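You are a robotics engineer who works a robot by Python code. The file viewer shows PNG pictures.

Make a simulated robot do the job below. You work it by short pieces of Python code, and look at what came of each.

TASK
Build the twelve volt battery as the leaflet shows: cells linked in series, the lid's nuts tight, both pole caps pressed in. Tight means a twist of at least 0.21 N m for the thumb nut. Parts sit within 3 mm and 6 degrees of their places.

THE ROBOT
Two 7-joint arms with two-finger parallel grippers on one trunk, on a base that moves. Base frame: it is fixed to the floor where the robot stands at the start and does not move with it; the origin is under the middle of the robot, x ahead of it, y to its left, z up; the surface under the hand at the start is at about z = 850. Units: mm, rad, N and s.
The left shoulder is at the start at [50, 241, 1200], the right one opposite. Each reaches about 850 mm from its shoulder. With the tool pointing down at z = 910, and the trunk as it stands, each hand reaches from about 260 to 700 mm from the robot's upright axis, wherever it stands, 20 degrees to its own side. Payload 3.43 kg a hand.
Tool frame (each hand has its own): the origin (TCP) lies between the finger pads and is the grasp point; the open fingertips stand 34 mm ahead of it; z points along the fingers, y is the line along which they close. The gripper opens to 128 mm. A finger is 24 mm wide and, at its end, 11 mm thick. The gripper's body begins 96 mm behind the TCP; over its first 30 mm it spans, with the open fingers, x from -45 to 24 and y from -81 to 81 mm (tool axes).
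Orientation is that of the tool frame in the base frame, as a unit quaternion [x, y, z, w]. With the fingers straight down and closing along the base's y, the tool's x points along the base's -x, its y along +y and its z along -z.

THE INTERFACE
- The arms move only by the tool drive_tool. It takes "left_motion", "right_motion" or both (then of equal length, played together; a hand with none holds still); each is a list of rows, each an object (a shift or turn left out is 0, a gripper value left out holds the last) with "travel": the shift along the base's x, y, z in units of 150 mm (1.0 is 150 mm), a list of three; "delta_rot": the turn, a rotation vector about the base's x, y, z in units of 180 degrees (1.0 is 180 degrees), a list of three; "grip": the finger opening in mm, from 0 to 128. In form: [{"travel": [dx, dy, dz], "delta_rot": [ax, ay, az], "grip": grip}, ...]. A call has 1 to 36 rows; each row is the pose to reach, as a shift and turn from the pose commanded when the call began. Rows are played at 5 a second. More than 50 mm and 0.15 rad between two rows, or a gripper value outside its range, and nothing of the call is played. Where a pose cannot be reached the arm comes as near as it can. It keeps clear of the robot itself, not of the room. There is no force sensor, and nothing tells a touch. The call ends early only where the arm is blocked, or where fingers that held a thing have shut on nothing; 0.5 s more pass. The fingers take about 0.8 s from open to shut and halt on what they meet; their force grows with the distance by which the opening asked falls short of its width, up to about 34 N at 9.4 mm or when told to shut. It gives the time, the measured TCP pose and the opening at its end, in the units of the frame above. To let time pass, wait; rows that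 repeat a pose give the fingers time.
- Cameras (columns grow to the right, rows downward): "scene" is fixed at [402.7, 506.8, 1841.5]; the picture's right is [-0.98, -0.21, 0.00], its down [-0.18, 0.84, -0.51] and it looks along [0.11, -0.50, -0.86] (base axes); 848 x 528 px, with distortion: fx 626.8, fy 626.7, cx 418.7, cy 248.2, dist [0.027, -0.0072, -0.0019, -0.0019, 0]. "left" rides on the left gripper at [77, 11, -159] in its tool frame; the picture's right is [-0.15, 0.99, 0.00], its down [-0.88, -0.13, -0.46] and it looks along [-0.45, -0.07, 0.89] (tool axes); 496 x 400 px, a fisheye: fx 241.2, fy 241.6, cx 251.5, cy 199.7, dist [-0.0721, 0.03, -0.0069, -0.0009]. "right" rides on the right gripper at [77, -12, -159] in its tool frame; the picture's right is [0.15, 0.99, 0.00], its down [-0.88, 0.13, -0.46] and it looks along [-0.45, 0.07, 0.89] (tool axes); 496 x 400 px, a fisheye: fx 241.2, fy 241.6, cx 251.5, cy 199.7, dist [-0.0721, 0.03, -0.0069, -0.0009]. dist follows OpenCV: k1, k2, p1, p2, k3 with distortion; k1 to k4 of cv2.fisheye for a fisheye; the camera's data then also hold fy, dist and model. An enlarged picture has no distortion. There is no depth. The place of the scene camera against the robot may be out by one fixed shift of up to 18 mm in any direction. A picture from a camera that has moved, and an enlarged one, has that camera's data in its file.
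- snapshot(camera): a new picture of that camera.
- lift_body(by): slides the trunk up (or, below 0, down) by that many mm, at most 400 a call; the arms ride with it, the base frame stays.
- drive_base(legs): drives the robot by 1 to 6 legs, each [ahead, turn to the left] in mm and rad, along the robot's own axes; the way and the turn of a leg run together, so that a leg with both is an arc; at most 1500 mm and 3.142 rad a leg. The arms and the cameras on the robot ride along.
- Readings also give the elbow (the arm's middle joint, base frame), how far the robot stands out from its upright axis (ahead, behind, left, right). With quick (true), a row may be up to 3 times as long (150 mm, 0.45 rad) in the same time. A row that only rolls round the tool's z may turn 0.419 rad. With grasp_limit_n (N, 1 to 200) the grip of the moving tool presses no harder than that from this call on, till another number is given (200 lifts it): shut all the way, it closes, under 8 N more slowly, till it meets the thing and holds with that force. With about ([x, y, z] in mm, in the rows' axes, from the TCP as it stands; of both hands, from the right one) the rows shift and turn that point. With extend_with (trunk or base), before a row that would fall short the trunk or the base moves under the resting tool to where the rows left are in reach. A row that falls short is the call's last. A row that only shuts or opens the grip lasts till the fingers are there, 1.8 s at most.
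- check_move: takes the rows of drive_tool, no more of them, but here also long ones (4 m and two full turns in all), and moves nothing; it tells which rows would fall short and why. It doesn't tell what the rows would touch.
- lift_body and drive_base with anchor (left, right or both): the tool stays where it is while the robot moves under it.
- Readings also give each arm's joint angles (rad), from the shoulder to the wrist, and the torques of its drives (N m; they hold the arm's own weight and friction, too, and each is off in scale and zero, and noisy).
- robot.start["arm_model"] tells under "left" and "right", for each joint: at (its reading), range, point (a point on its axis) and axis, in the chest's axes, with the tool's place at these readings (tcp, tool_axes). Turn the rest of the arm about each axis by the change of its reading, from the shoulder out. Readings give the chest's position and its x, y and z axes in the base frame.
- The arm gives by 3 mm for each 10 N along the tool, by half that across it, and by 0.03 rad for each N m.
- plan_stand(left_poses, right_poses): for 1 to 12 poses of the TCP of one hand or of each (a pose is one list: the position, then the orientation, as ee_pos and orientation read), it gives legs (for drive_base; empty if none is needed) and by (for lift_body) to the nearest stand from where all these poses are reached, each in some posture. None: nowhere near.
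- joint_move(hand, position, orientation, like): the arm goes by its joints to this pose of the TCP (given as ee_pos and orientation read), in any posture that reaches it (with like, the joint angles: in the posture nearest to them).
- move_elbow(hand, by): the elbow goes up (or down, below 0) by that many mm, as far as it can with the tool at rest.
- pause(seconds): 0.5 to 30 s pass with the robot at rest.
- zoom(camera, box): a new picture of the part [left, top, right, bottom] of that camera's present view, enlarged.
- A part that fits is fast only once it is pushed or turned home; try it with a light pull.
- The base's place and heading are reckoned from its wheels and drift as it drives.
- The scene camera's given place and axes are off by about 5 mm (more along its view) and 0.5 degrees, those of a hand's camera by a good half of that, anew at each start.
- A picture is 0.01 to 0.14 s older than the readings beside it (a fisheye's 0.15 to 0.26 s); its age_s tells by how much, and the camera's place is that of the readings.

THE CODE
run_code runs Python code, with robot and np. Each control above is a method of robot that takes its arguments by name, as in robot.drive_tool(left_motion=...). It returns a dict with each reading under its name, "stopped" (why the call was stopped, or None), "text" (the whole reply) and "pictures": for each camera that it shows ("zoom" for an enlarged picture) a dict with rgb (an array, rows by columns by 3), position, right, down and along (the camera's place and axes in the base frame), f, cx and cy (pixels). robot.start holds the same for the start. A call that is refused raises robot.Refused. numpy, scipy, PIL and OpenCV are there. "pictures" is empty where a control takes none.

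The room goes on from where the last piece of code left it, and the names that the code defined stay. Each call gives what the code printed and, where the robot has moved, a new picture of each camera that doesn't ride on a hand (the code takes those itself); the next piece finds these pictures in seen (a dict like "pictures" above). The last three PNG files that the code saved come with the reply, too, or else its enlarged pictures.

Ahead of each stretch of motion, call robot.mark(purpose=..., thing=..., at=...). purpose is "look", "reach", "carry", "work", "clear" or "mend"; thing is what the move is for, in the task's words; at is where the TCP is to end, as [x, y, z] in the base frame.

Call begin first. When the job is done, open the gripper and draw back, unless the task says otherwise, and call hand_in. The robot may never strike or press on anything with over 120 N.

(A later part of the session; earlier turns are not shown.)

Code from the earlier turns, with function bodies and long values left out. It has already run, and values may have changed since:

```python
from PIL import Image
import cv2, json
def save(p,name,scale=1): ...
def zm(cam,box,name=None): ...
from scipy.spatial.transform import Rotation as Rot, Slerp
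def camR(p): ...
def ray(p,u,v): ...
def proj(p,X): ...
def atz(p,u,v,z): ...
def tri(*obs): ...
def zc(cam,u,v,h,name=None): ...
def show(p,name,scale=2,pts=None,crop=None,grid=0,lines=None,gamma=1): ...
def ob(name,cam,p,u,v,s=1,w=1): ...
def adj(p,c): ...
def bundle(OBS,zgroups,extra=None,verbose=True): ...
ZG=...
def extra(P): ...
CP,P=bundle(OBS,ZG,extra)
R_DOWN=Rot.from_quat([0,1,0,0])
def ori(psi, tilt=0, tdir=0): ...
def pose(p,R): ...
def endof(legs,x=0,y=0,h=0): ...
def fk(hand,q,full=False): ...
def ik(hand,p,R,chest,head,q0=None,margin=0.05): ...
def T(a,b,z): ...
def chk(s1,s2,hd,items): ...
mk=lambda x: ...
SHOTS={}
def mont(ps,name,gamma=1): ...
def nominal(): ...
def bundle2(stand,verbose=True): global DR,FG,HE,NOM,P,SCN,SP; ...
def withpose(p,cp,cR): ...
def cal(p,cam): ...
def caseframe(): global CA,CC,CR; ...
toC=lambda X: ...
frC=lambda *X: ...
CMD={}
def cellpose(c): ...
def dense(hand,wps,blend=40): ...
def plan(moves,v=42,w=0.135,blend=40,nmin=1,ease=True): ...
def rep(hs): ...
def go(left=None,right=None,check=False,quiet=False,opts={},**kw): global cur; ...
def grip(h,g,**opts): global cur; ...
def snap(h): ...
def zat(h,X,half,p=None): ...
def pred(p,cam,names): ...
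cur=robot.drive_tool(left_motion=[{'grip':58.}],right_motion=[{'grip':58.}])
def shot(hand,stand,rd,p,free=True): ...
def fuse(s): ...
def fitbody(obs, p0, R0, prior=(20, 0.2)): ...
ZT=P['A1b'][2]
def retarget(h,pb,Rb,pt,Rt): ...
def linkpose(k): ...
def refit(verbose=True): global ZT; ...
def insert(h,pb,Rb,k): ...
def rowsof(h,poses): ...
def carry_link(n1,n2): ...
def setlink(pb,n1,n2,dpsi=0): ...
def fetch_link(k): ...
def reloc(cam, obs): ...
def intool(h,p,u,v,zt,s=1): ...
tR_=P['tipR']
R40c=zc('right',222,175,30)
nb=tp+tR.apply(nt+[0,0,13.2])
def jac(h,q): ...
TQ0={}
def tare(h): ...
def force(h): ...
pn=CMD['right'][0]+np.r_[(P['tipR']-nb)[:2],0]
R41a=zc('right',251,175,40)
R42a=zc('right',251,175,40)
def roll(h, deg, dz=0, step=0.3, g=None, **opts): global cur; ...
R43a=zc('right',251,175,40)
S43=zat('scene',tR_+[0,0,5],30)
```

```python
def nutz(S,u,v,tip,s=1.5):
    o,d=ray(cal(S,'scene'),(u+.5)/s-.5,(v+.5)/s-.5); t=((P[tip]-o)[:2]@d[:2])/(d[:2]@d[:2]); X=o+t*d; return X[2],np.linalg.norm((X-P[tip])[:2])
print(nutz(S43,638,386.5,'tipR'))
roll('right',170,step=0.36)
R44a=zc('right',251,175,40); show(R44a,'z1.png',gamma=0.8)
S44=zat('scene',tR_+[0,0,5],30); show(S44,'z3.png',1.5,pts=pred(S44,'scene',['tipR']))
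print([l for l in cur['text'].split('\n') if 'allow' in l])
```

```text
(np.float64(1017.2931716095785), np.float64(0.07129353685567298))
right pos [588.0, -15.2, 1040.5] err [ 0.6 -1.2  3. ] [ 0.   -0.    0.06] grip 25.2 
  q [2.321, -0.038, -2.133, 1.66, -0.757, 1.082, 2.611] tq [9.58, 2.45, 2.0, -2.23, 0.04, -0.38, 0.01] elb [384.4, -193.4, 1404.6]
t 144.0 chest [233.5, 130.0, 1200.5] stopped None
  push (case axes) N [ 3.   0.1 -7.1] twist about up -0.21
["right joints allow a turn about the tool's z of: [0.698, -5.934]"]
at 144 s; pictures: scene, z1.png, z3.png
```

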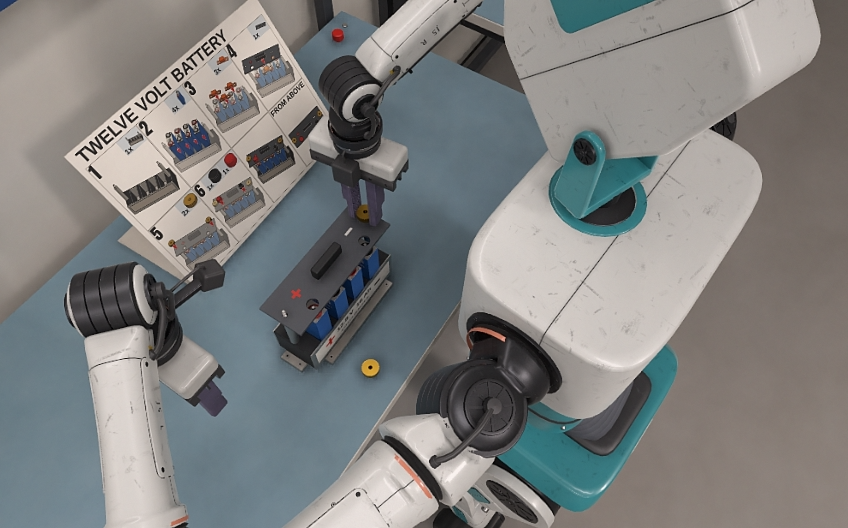

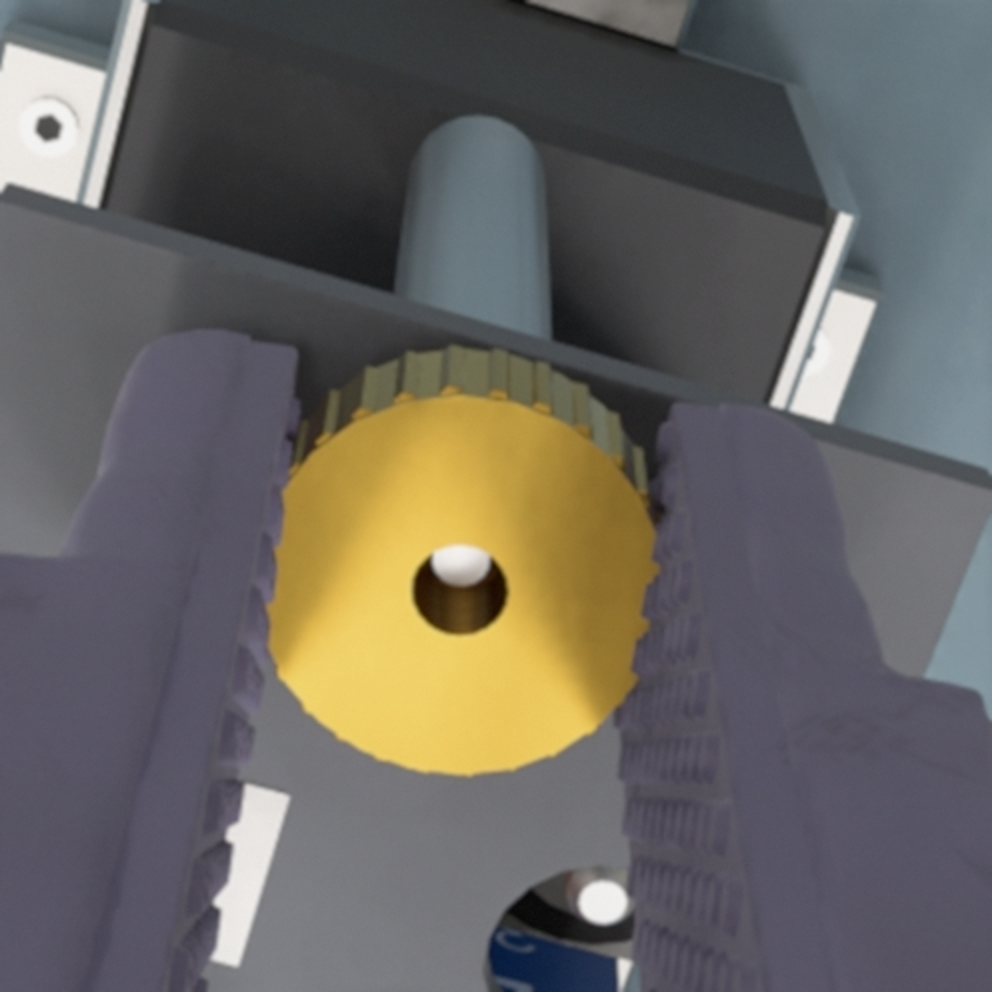

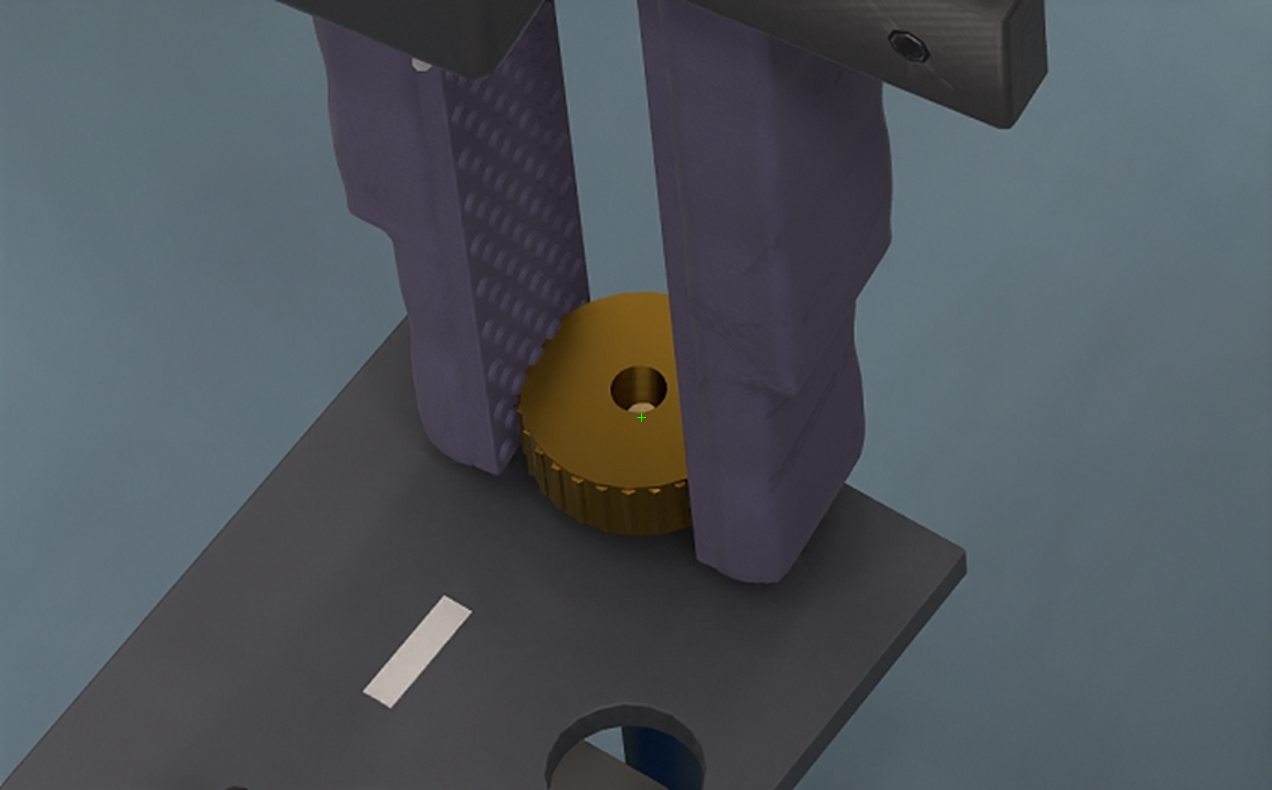

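```python
print(nutz(S44,638.5,389,'tipR'))
import io,contextlib
def stroke(h,deg=320,back=None,dz=-0.4,lim=24):
    back=deg if back is None else back
    with contextlib.redirect_stdout(io.StringIO()):
        grip(h,40)
        roll(h,-back,step=0.41)
        q0=cur[h+'_joint angles']
        grip(h,0,grasp_limit_n=lim)
        w=cur[h+'_gripper_width']
        a=zc(h,251,175,40)
        roll(h,deg,dz=dz,step=0.38)
        b=zc(h,251,175,40)
    print('q start',q0,'w',w); rep([h]); return a,b
ims=[]; Ss=[]
for i in range(3):
    a,b=stroke('right'); ims+=[a,b]; Ss.append(zat('scene',tR_+[0,0,5],30))
    if abs(cur['right_joint torques'][6]+0.04)>0.15: break
Image.fromarray(np.hstack([s['rgb'][150:400,320:540] for s in [S44]+Ss])).resize((330*(len(Ss)+1),375),Image.BICUBIC).save('z3.png')
mont(ims[-2:],'z1.png',0.8)
```

```text
(np.float64(1016.7666057495562), np.float64(0.09584971209236141))
q start [1.752, 0.12, -1.534, 1.66, -1.382, 1.609, -2.688] w 25.4
right pos [587.6, -15.1, 1036.6] err [ 0.2 -1.1 -0.5] [ 0.   -0.   -0.26] grip 25.4 
  q [2.309, -0.031, -2.122, 1.663, -0.775, 1.086, 2.632] tq [11.11, 3.39, 3.36, -2.66, 0.28, -0.01, 0.0] elb [383.6, -193.9, 1399.3]
t 154.0 chest [233.6, 129.4, 1200.2] stopped None
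q start [1.763, 0.117, -1.546, 1.662, -1.377, 1.6, -2.681] w 25.8
right pos [587.6, -15.2, 1036.1] err [ 0.2 -1.2 -0.6] [ 0.32 -0.05 -0.1 ] grip 25.5 
  q [2.288, -0.019, -2.105, 1.665, -0.803, 1.096, 2.642] tq [11.38, 3.51, 3.83, -2.84, 0.23, -0.19, -0.02] elb [387.5, -201.0, 1395.9]
t 163.3 chest [232.1, 128.8, 1200.7] stopped None
q start [1.751, 0.117, -1.532, 1.665, -1.391, 1.613, -2.676] w 25.7
right pos [587.9, -15.7, 1036.5] err [ 0.5 -1.7  0.2] [ 0.21 -0.27 -0.1 ] grip 25.4 
  q [2.274, -0.01, -2.091, 1.669, -0.827, 1.103, 2.658] tq [13.07, 5.29, 5.09, -3.46, 0.09, 0.11, -0.06] elb [388.8, -205.2, 1396.3]
t 172.8 chest [232.3, 128.8, 1200.9] stopped None
at 173 s; pictures: scene, z3.png, z1.png
```

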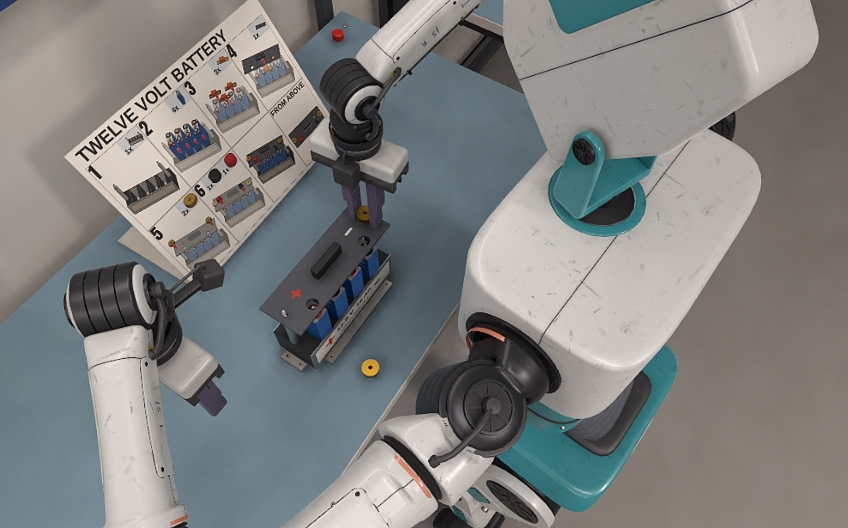

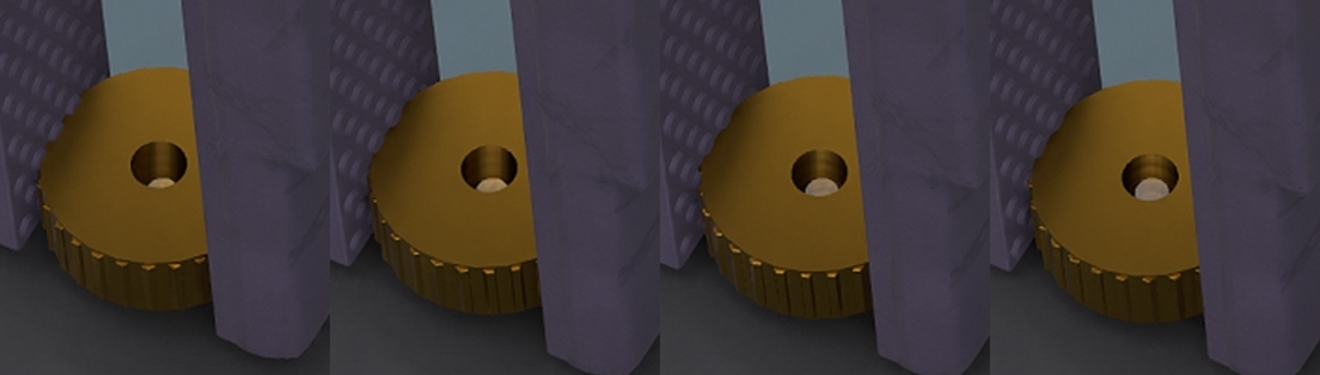

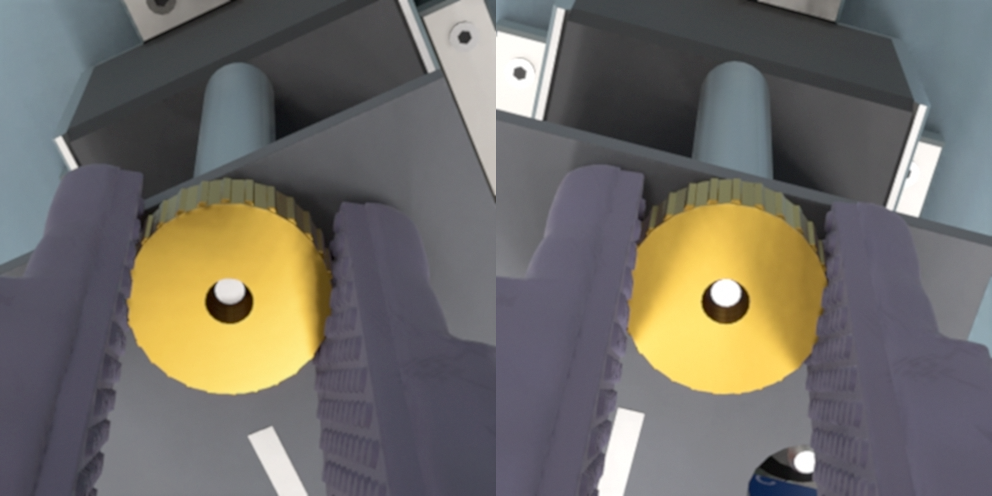

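```python
Sp=Ss[-1]; Ss=[]
for i in range(3):
    a,b=stroke('right',dz=-0.5 if i<2 else 0); ims+=[a,b]; Ss.append(zat('scene',tR_+[0,0,5],30))
    if abs(cur['right_joint torques'][6]+0.03)>0.12: break
Image.fromarray(np.hstack([s['rgb'][150:400,320:540] for s in [Sp]+Ss])).resize((330*(len(Ss)+1),375),Image.BICUBIC).save('z3.png')
mont(ims[-2:],'z1.png',0.8)
```

```text
q start [1.756, 0.115, -1.539, 1.665, -1.388, 1.606, -2.676] w 26.1
right pos [588.0, -14.1, 1035.9] err [ 0.6 -0.1  0.1] [ 0.32 -0.05  0.15] grip 26.9 
  q [2.257, -0.003, -2.073, 1.662, -0.843, 1.121, 2.663] tq [11.28, 4.85, 3.05, -3.25, -0.22, 0.42, 0.08] elb [388.8, -206.1, 1389.4]
t 183.2 chest [232.1, 129.2, 1200.7] stopped None
q start [1.745, 0.117, -1.531, 1.656, -1.388, 1.614, -2.684] w 27.0
right pos [588.3, -14.7, 1035.5] err [ 0.9 -0.7  0.2] [ 0.14 -0.18  0.06] grip 27.0 
  q [2.241, 0.003, -2.059, 1.667, -0.871, 1.131, 2.684] tq [11.21, 3.87, 3.95, -2.78, 0.15, -0.05, 0.15] elb [389.0, -208.4, 1385.0]
t 192.6 chest [232.1, 128.9, 1201.2] stopped None
at 193 s; pictures: scene, z3.png, z1.png
```

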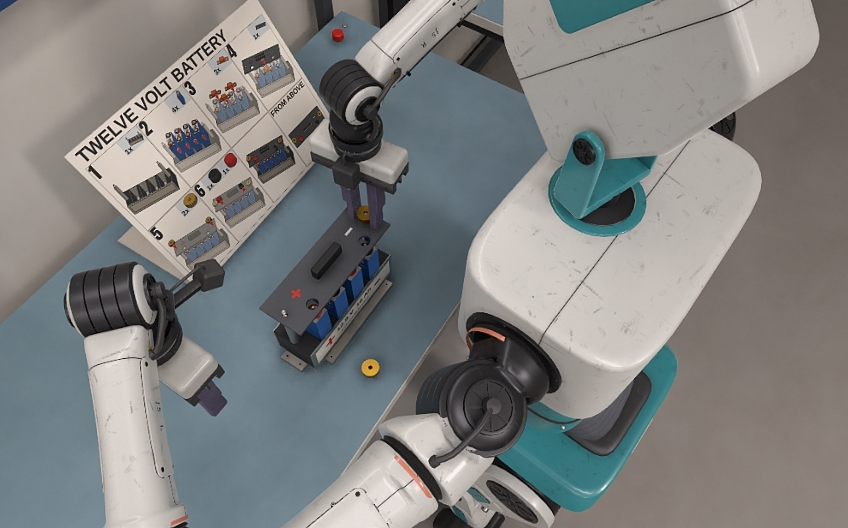

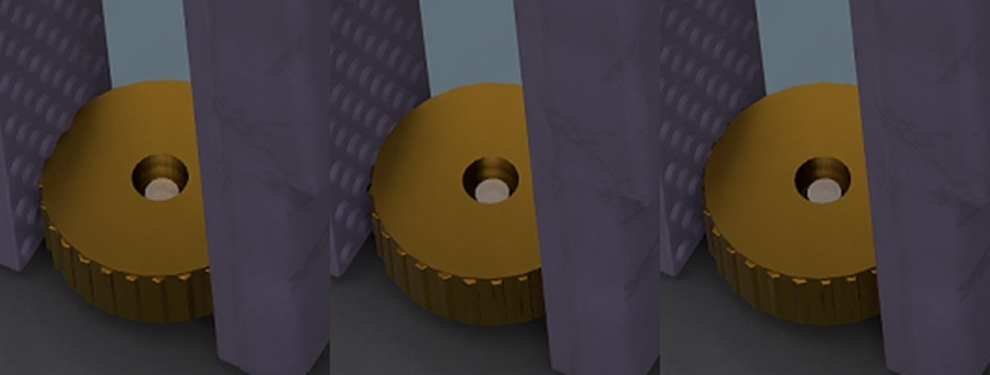

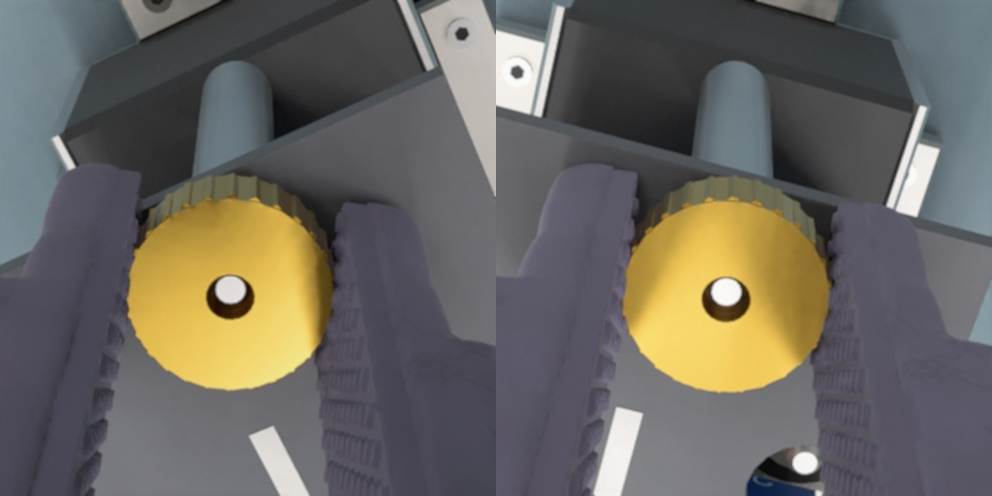

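```python
grip('right',0,grasp_limit_n=200)
a=zc('right',251,175,40); Sa=zat('scene',tR_+[0,0,5],30)
roll('right',12)
b=zc('right',251,175,40); Sb=zat('scene',tR_+[0,0,5],30)
Image.fromarray(np.hstack([s['rgb'][170:390,330:500] for s in [Ss[-1],Sa,Sb]])).resize((425*3,550),Image.BICUBIC).save('z3.png')
mont([a,b],'z1.png',0.8)
L45=snap('left'); show(L45,'z2.png')
```

```text
right pos [588.2, -14.7, 1035.5] err [ 0.8 -0.7  0.2] [ 0.14 -0.18  0.06] grip 26.8 
  q [2.241, 0.003, -2.059, 1.667, -0.871, 1.131, 2.684] tq [10.89, 3.61, 4.04, -2.85, 0.2, 0.03, -0.08] elb [389.0, -208.4, 1385.0]
t 193.3 chest [232.1, 128.9, 1201.2] stopped None
right pos [588.3, -14.7, 1035.5] err [ 0.9 -0.7  0.2] [ 0.06 -0.1   0.26] grip 26.7 
  q [2.272, -0.014, -2.091, 1.667, -0.829, 1.105, 2.868] tq [11.35, 3.17, 3.55, -2.94, 0.39, -0.05, 0.09] elb [387.7, -202.3, 1390.2]
t 194.1 chest [232.2, 128.9, 1201.2] stopped None
  push (case axes) N [ 0.9 -0.4 -0.9] twist about up -0.28
at 194 s; pictures: scene, z3.png, z1.png, z2.png
```

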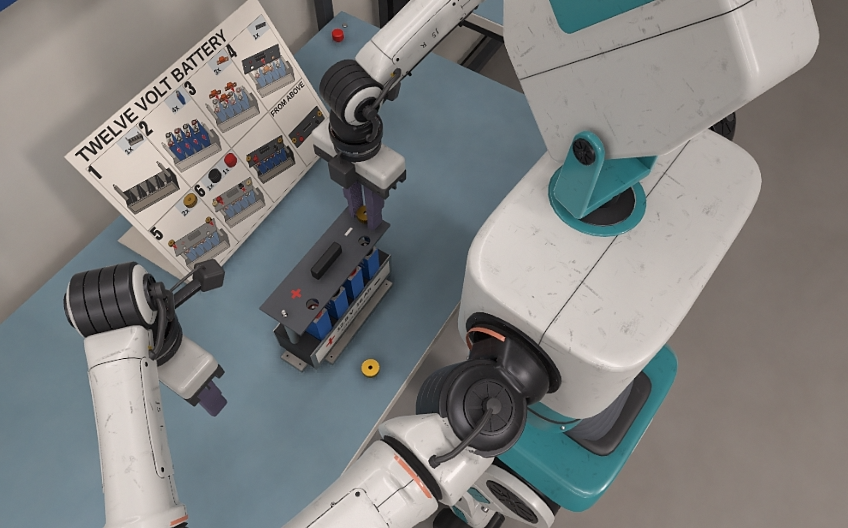

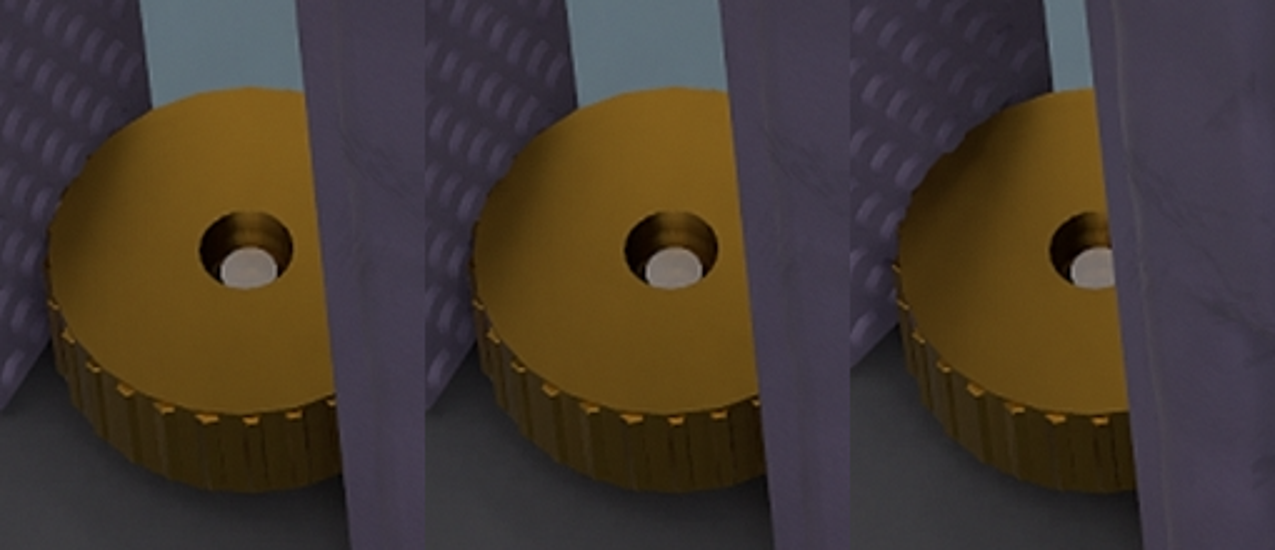

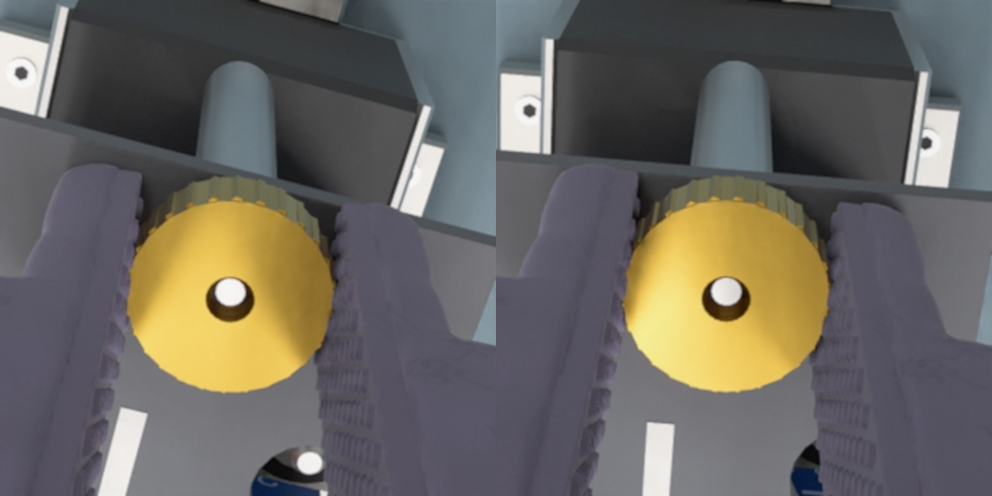

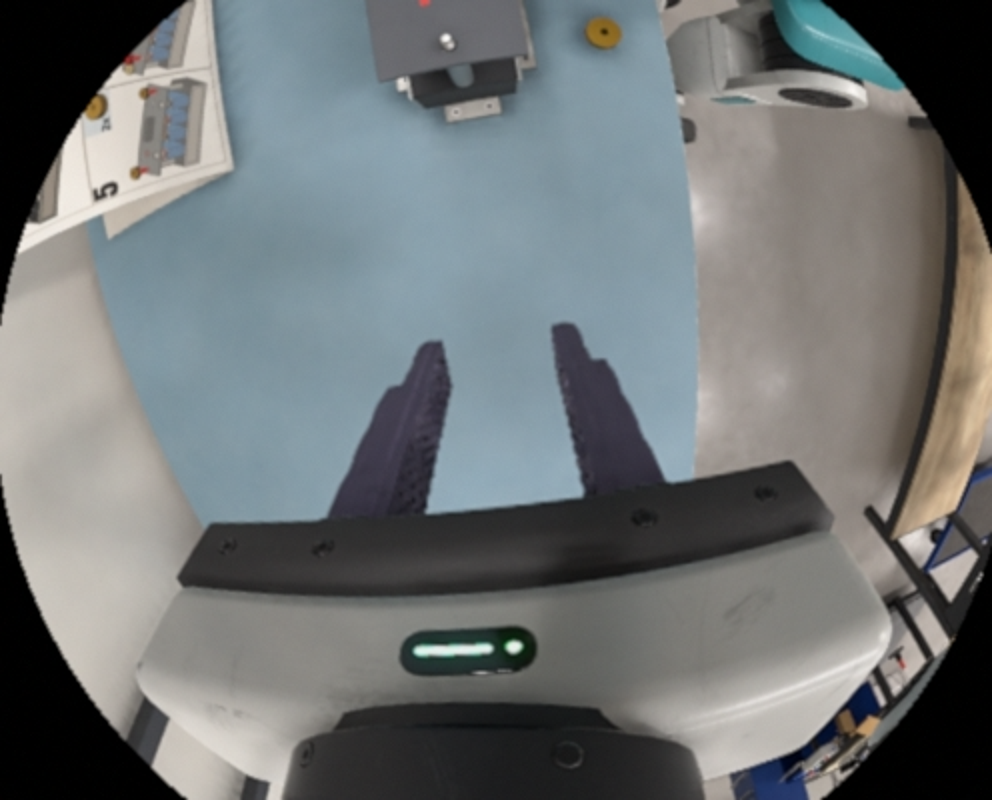

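```python
tare('right'); p=CMD['right'][0].copy()
a=zc('right',251,175,40)
go(right=[(p+[0,0,-11],)],v=5); force('right')
b=zc('right',251,175,40); mont([a,b],'z1.png',0.8)
Sb=zat('scene',tR_+[0,0,5],30); show(Sb,'z3.png',1.5,gamma=0.7)
```

```text
right pos [588.3, -14.6, 1035.3] err [ 0.9 -0.6 11. ] [-0.02 -0.41 -0.41] grip 26.3 
  q [2.271, -0.016, -2.094, 1.665, -0.829, 1.1, 2.875] tq [4.3, -0.92, -0.19, -0.24, -0.05, -0.85, -0.22] elb [387.7, -202.3, 1390.2]
t 195.1 chest [232.4, 129.3, 1200.3] stopped None
  push (case axes) N [  2.7   2.7 -21.4] twist about up 0.3
at 195 s; pictures: scene, z1.png, z3.png
```

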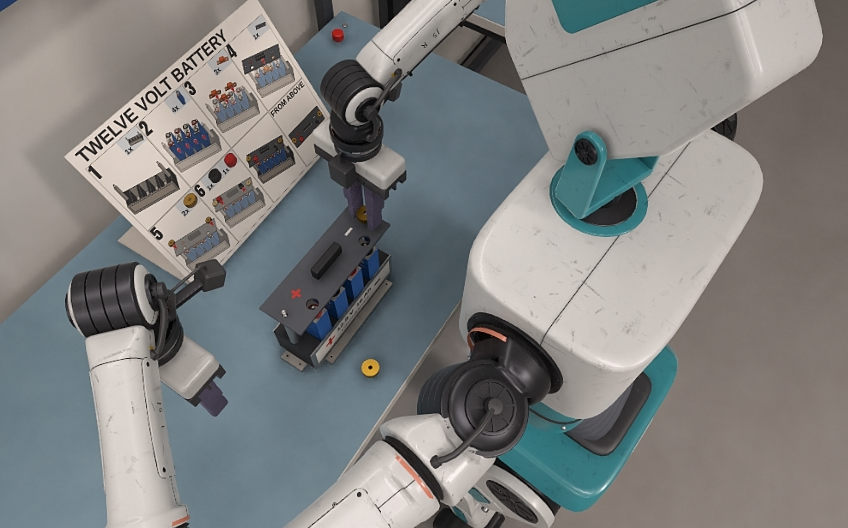

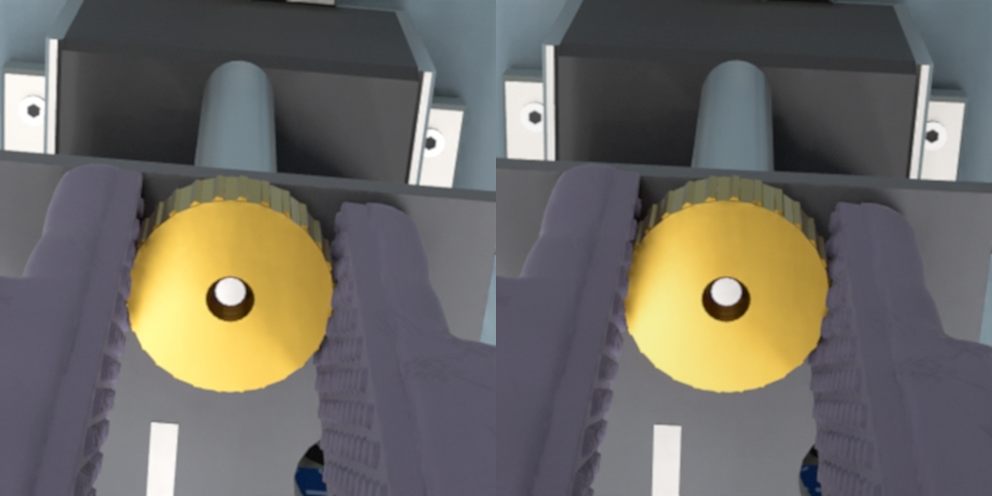

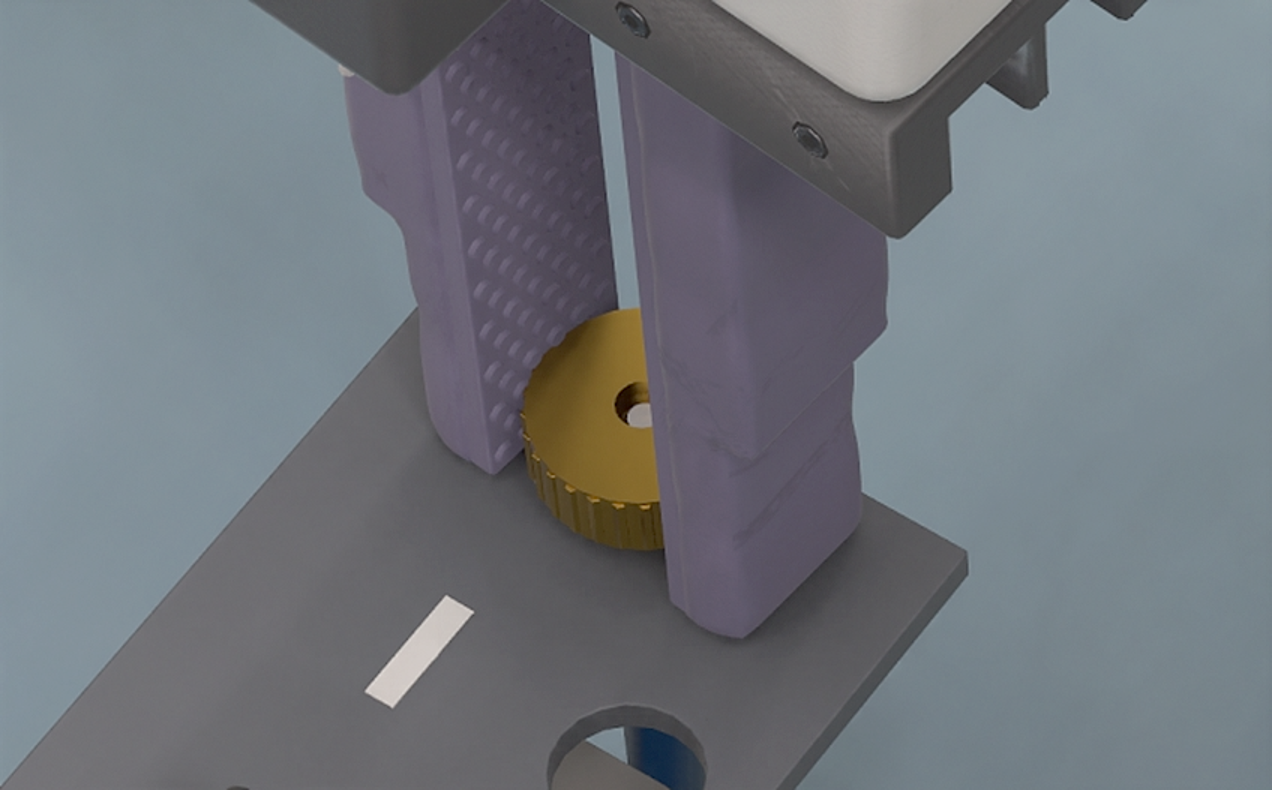

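```python
def knurl(S,tip,z,a0=125,a1=200):
    p=cal(S,'scene'); g=cv2.cvtColor(S['rgb'],cv2.COLOR_RGB2GRAY).astype(np.float32)
    an=np.radians(np.arange(a0,a1,0.25)); out=[]
    for zz in np.arange(z+2,z-11,-0.25):
        uv=proj(p,np.c_[P[tip][0]+14.1*np.cos(an),P[tip][1]+14.1*np.sin(an),np.full(len(an),zz)]).astype(np.float32)
        out.append(cv2.remap(g,uv[None,:,0],uv[None,:,1],cv2.INTER_CUBIC)[0])
    return np.array(out)
K=[knurl(S,'tipR',1013.5,30,125) for S in (Ss[0],Ss[1],Sa,Sb)]
Image.fromarray(np.clip(np.vstack([k/np.percentile(k,98)*230 for k in K]),0,255).astype(np.uint8)).resize((380*3,52*4*3),Image.BICUBIC).save('z1.png')
s=cal(Sb,'scene'); an=np.radians(np.arange(20,130,12))
show(Sb,'z3.png',3,gamma=0.7,crop=[300,170,560,400],pts=np.vstack([proj(s,np.c_[P['tipR'][0]+14.1*np.cos(an),P['tipR'][1]+14.1*np.sin(an),np.full(len(an),z)]) for z in (1013.5,1000.2,998.5)]))
```

```text
at 195 s; pictures: z1.png, z3.png
```

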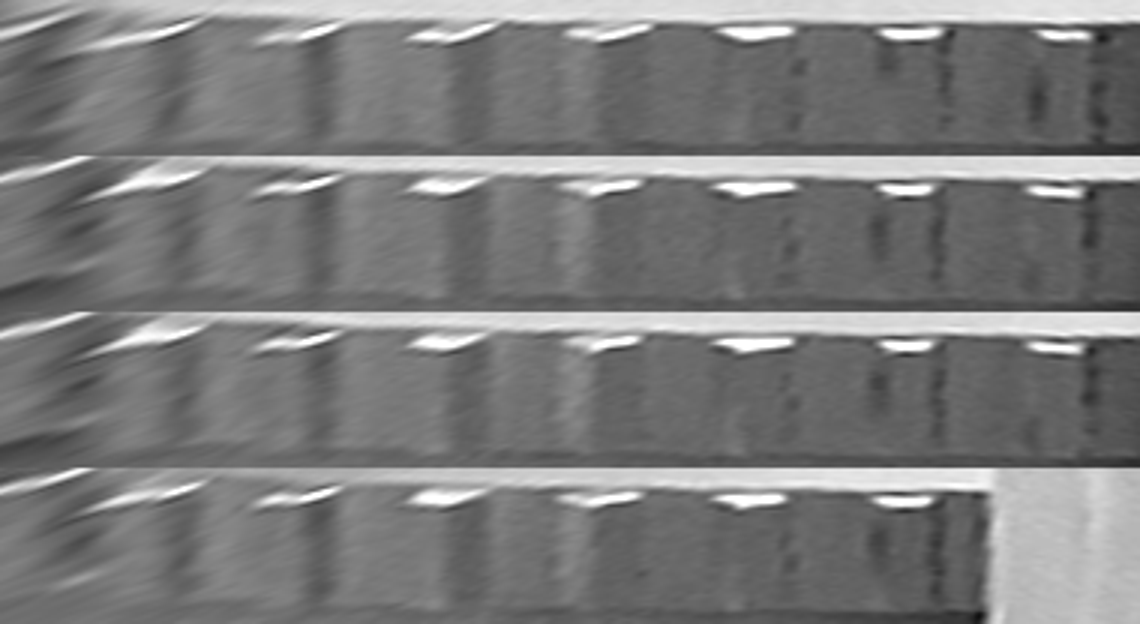

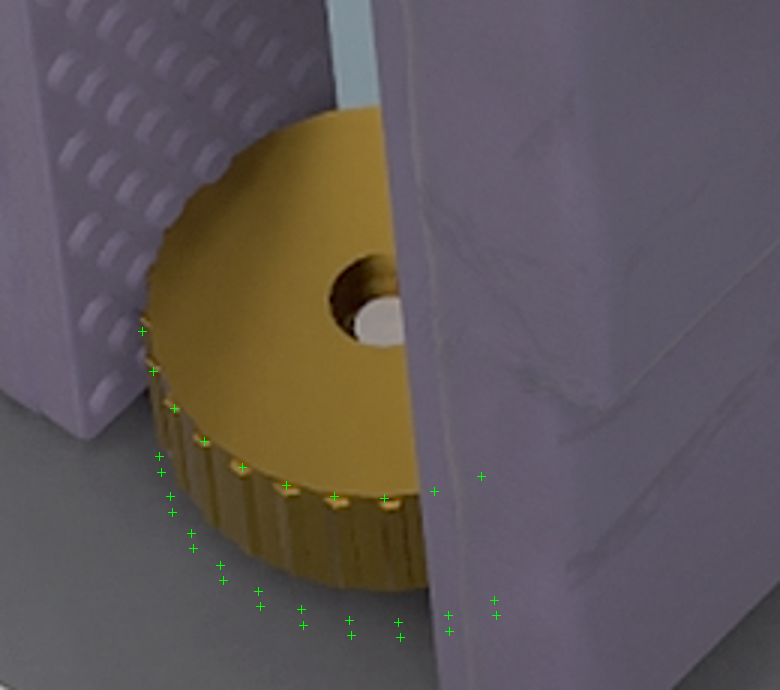

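```python
robot.mark(purpose='clear',thing='thumb nut',at=[640.,-250.,1080.])
go(right=[(p,)],v=8,quiet=True)
grip('right',44)
print((CMD['right'][1]*R_DOWN.inv()).as_euler('zyx',degrees=True))
mv=dict(right=[(p+[0,0,25],),([p[0],p[1],1080],),([640,-250,1080],ori(-222))],blend=[0,15])
go(check=True,**mv); go(**mv)
R46=snap('right'); L46=snap('left')
S46=zat('scene',frC(0,0,1000),68); show(S46,'z2.png',1.5,gamma=0.8,pts=pred(S46,'scene',['tipL','tipR']+ZG[-1]))
robot.mark(purpose='reach',thing='thumb nut',at=[float(P['nutA'][0]),float(P['nutA'][1]),float(ZT+36.5)])
cur=robot.drive_base(legs=[[0,0.47]],anchor='both'); print(cur['text']); rep(['left','right'])
STAND=2
for h in ('left','right'): CMD[h][0]=np.array(cur[h+'_ee_pos'],float); CMD[h][1]=Rot.from_quat(cur[h+'_orientation'])
R47=snap('right'); L47=snap('left'); mont([L46,R46,L47,R47],'z1.png')
```

```text
right pos [588.6, -14.8, 1034.0] err [ 1.2 -0.8 -1.3] [ 0.02 -0.26  0.1 ] grip 44.7 
  q [2.272, -0.014, -2.091, 1.667, -0.829, 1.103, 2.868] tq [10.69, 3.2, 3.65, -2.64, 0.12, -0.06, -0.03] elb [384.1, -203.2, 1395.0]
t 198.4 chest [233.9, 130.3, 1200.7] stopped None
[62.  0. -0.]
13 rows: every row is in reach
right pos [640.4, -251.2, 1080.4] err [ 0.4 -1.2  0.4] [-0.28  0.23 -0.31] grip 44.7 
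  q [2.04, 0.389, -1.974, 1.286, -1.1, 1.508, 1.035] tq [14.67, -0.68, 4.83, -1.68, 0.1, -0.14, -0.02] elb [347.8, -321.4, 1324.2]
t 201.5 chest [233.9, 130.3, 1200.7] stopped None
clock: 206.2
left_ee_pos: [720.6, 324.2, 1073.4]
left_orientation: [-0.557, 0.83, 0.001, 0.0]
left_gripper_width: 46.7
left_joint angles: [1.887, 0.684, -1.663, 1.609, -1.323, 1.672, -1.028]
left_joint torques: [12.66, -0.4, 6.78, -0.83, 0.03, -0.02, -0.16]
left_elbow: [526.3, 549.5, 1274.4]
right_ee_pos: [648.4, -241.6, 1080.8]
right_orientation: [0.937, -0.348, 0.0, -0.001]
right_gripper_width: 44.7
right_joint angles: [2.363, 1.159, -2.173, 1.824, -1.253, 1.63, 1.292]
right_joint torques: [8.48, -6.65, 5.8, -1.3, 0.22, 0.0, -0.07]
right_elbow: [388.5, -391.7, 1292.8]
trunk travel left (down, up): [-371.0, 30.0]
robot x, y, heading: [231.9, 129.3, -0.006]
stands out: [555.0, 280.0, 487.0, 588.0]
chest position: [232.9, 129.8, 1200.4]
chest axes: [[1.0, -0.0047, 0.0], [0.0047, 1.0, -0.0001], [0.0, 0.0001, 1.0]]
left pos [720.6, 324.2, 1073.4] err [-3.  10.6 -1.6] [0.1  0.06 1.05] grip 46.7 
  q [1.887, 0.684, -1.663, 1.609, -1.323, 1.672, -1.028] tq [12.66, -0.4, 6.78, -0.83, 0.03, -0.02, -0.16] elb [526.3, 549.5, 1274.4]
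right pos [648.4, -241.6, 1080.8] err [8.4 8.4 0.8] [ 0.11 -0.04  1.25] grip 44.7 
  q [2.363, 1.159, -2.173, 1.824, -1.253, 1.63, 1.292] tq [8.48, -6.65, 5.8, -1.3, 0.22, 0.0, -0.07] elb [388.5, -391.7, 1292.8]
t 206.2 chest [232.9, 129.8, 1200.4] stopped None
at 206 s; pictures: scene, z2.png, z1.png
```

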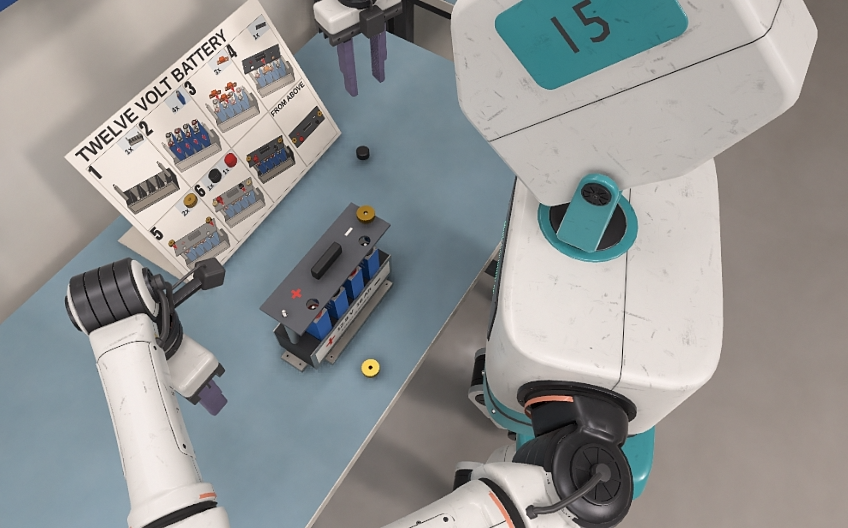

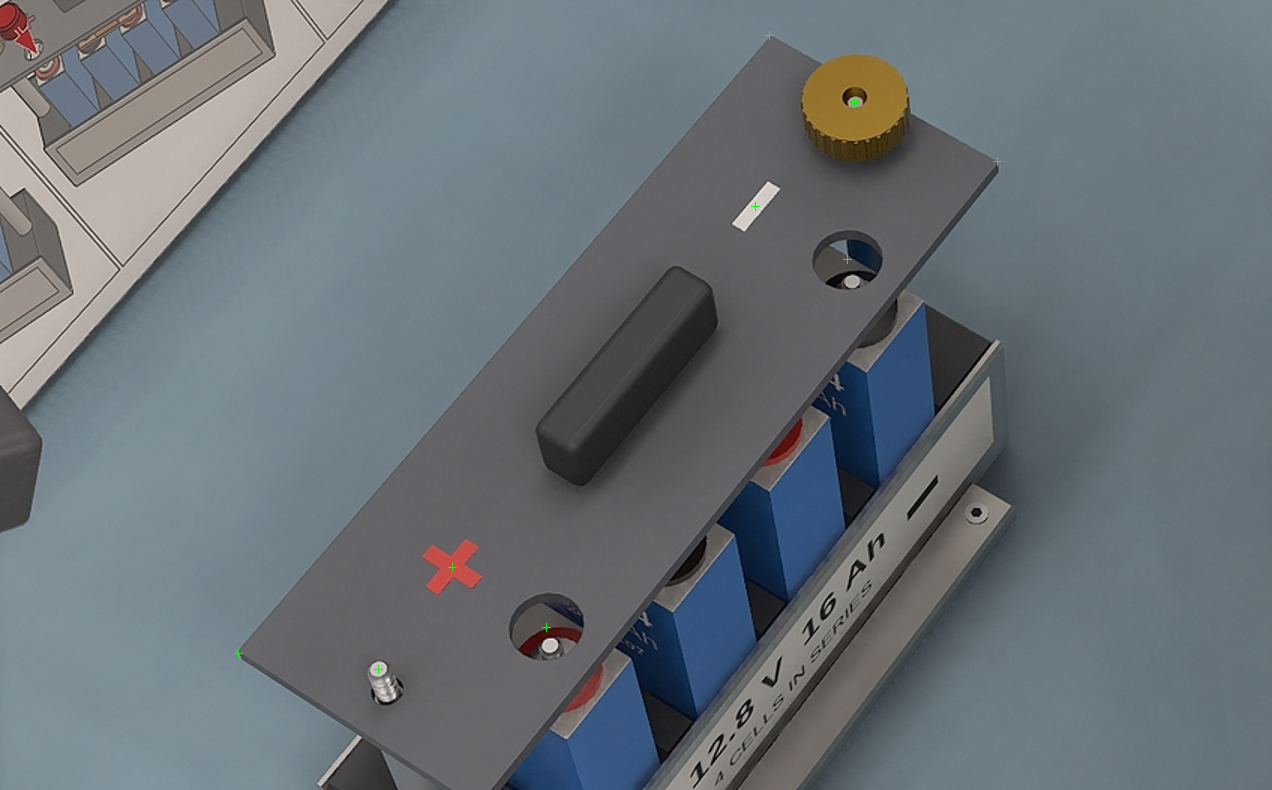

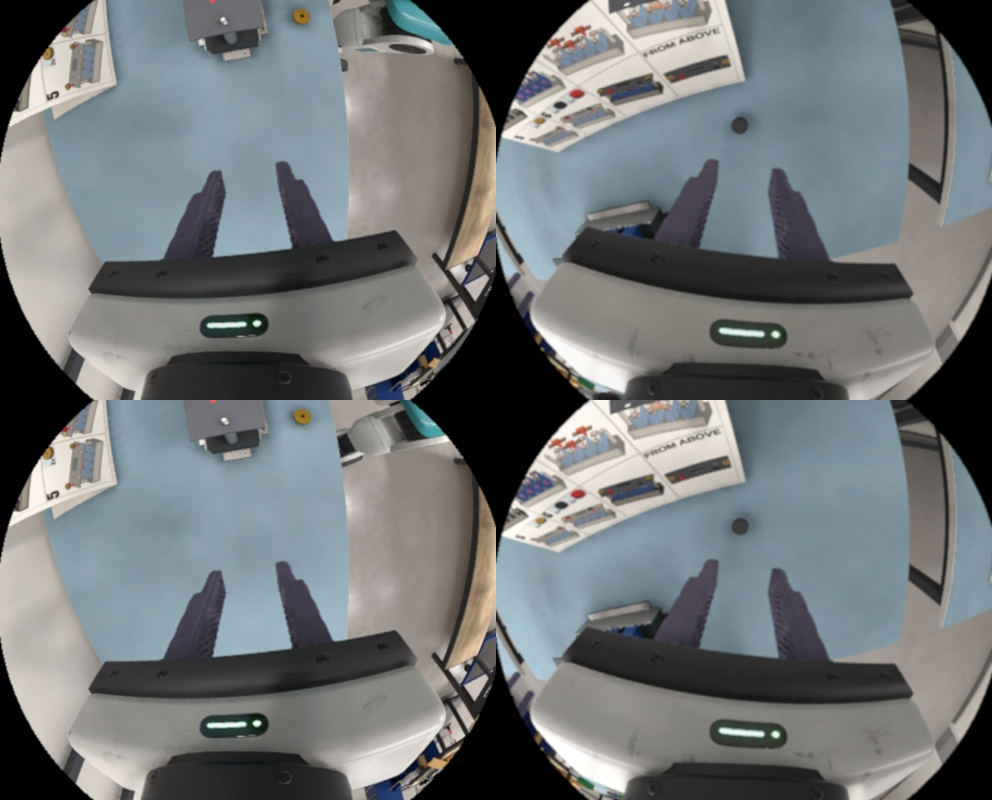

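```python
for k in SHOTS:
    if SHOTS[k]['stand']==2: SHOTS[k].pop('cmd',None)
L47a=zc('left',250,60,62); show(L47a,'z1.png',gamma=0.8)
R47a=zc('right',245,103,34); R47b=zc('right',400,238,34); R47c=zc('right',135,215,42); L47b=zc('left',105,90,34); mont([R47a,R47b,R47c,L47b],'z2.png',0.8)
```

```text
at 206 s; pictures: z1.png, z2.png
```

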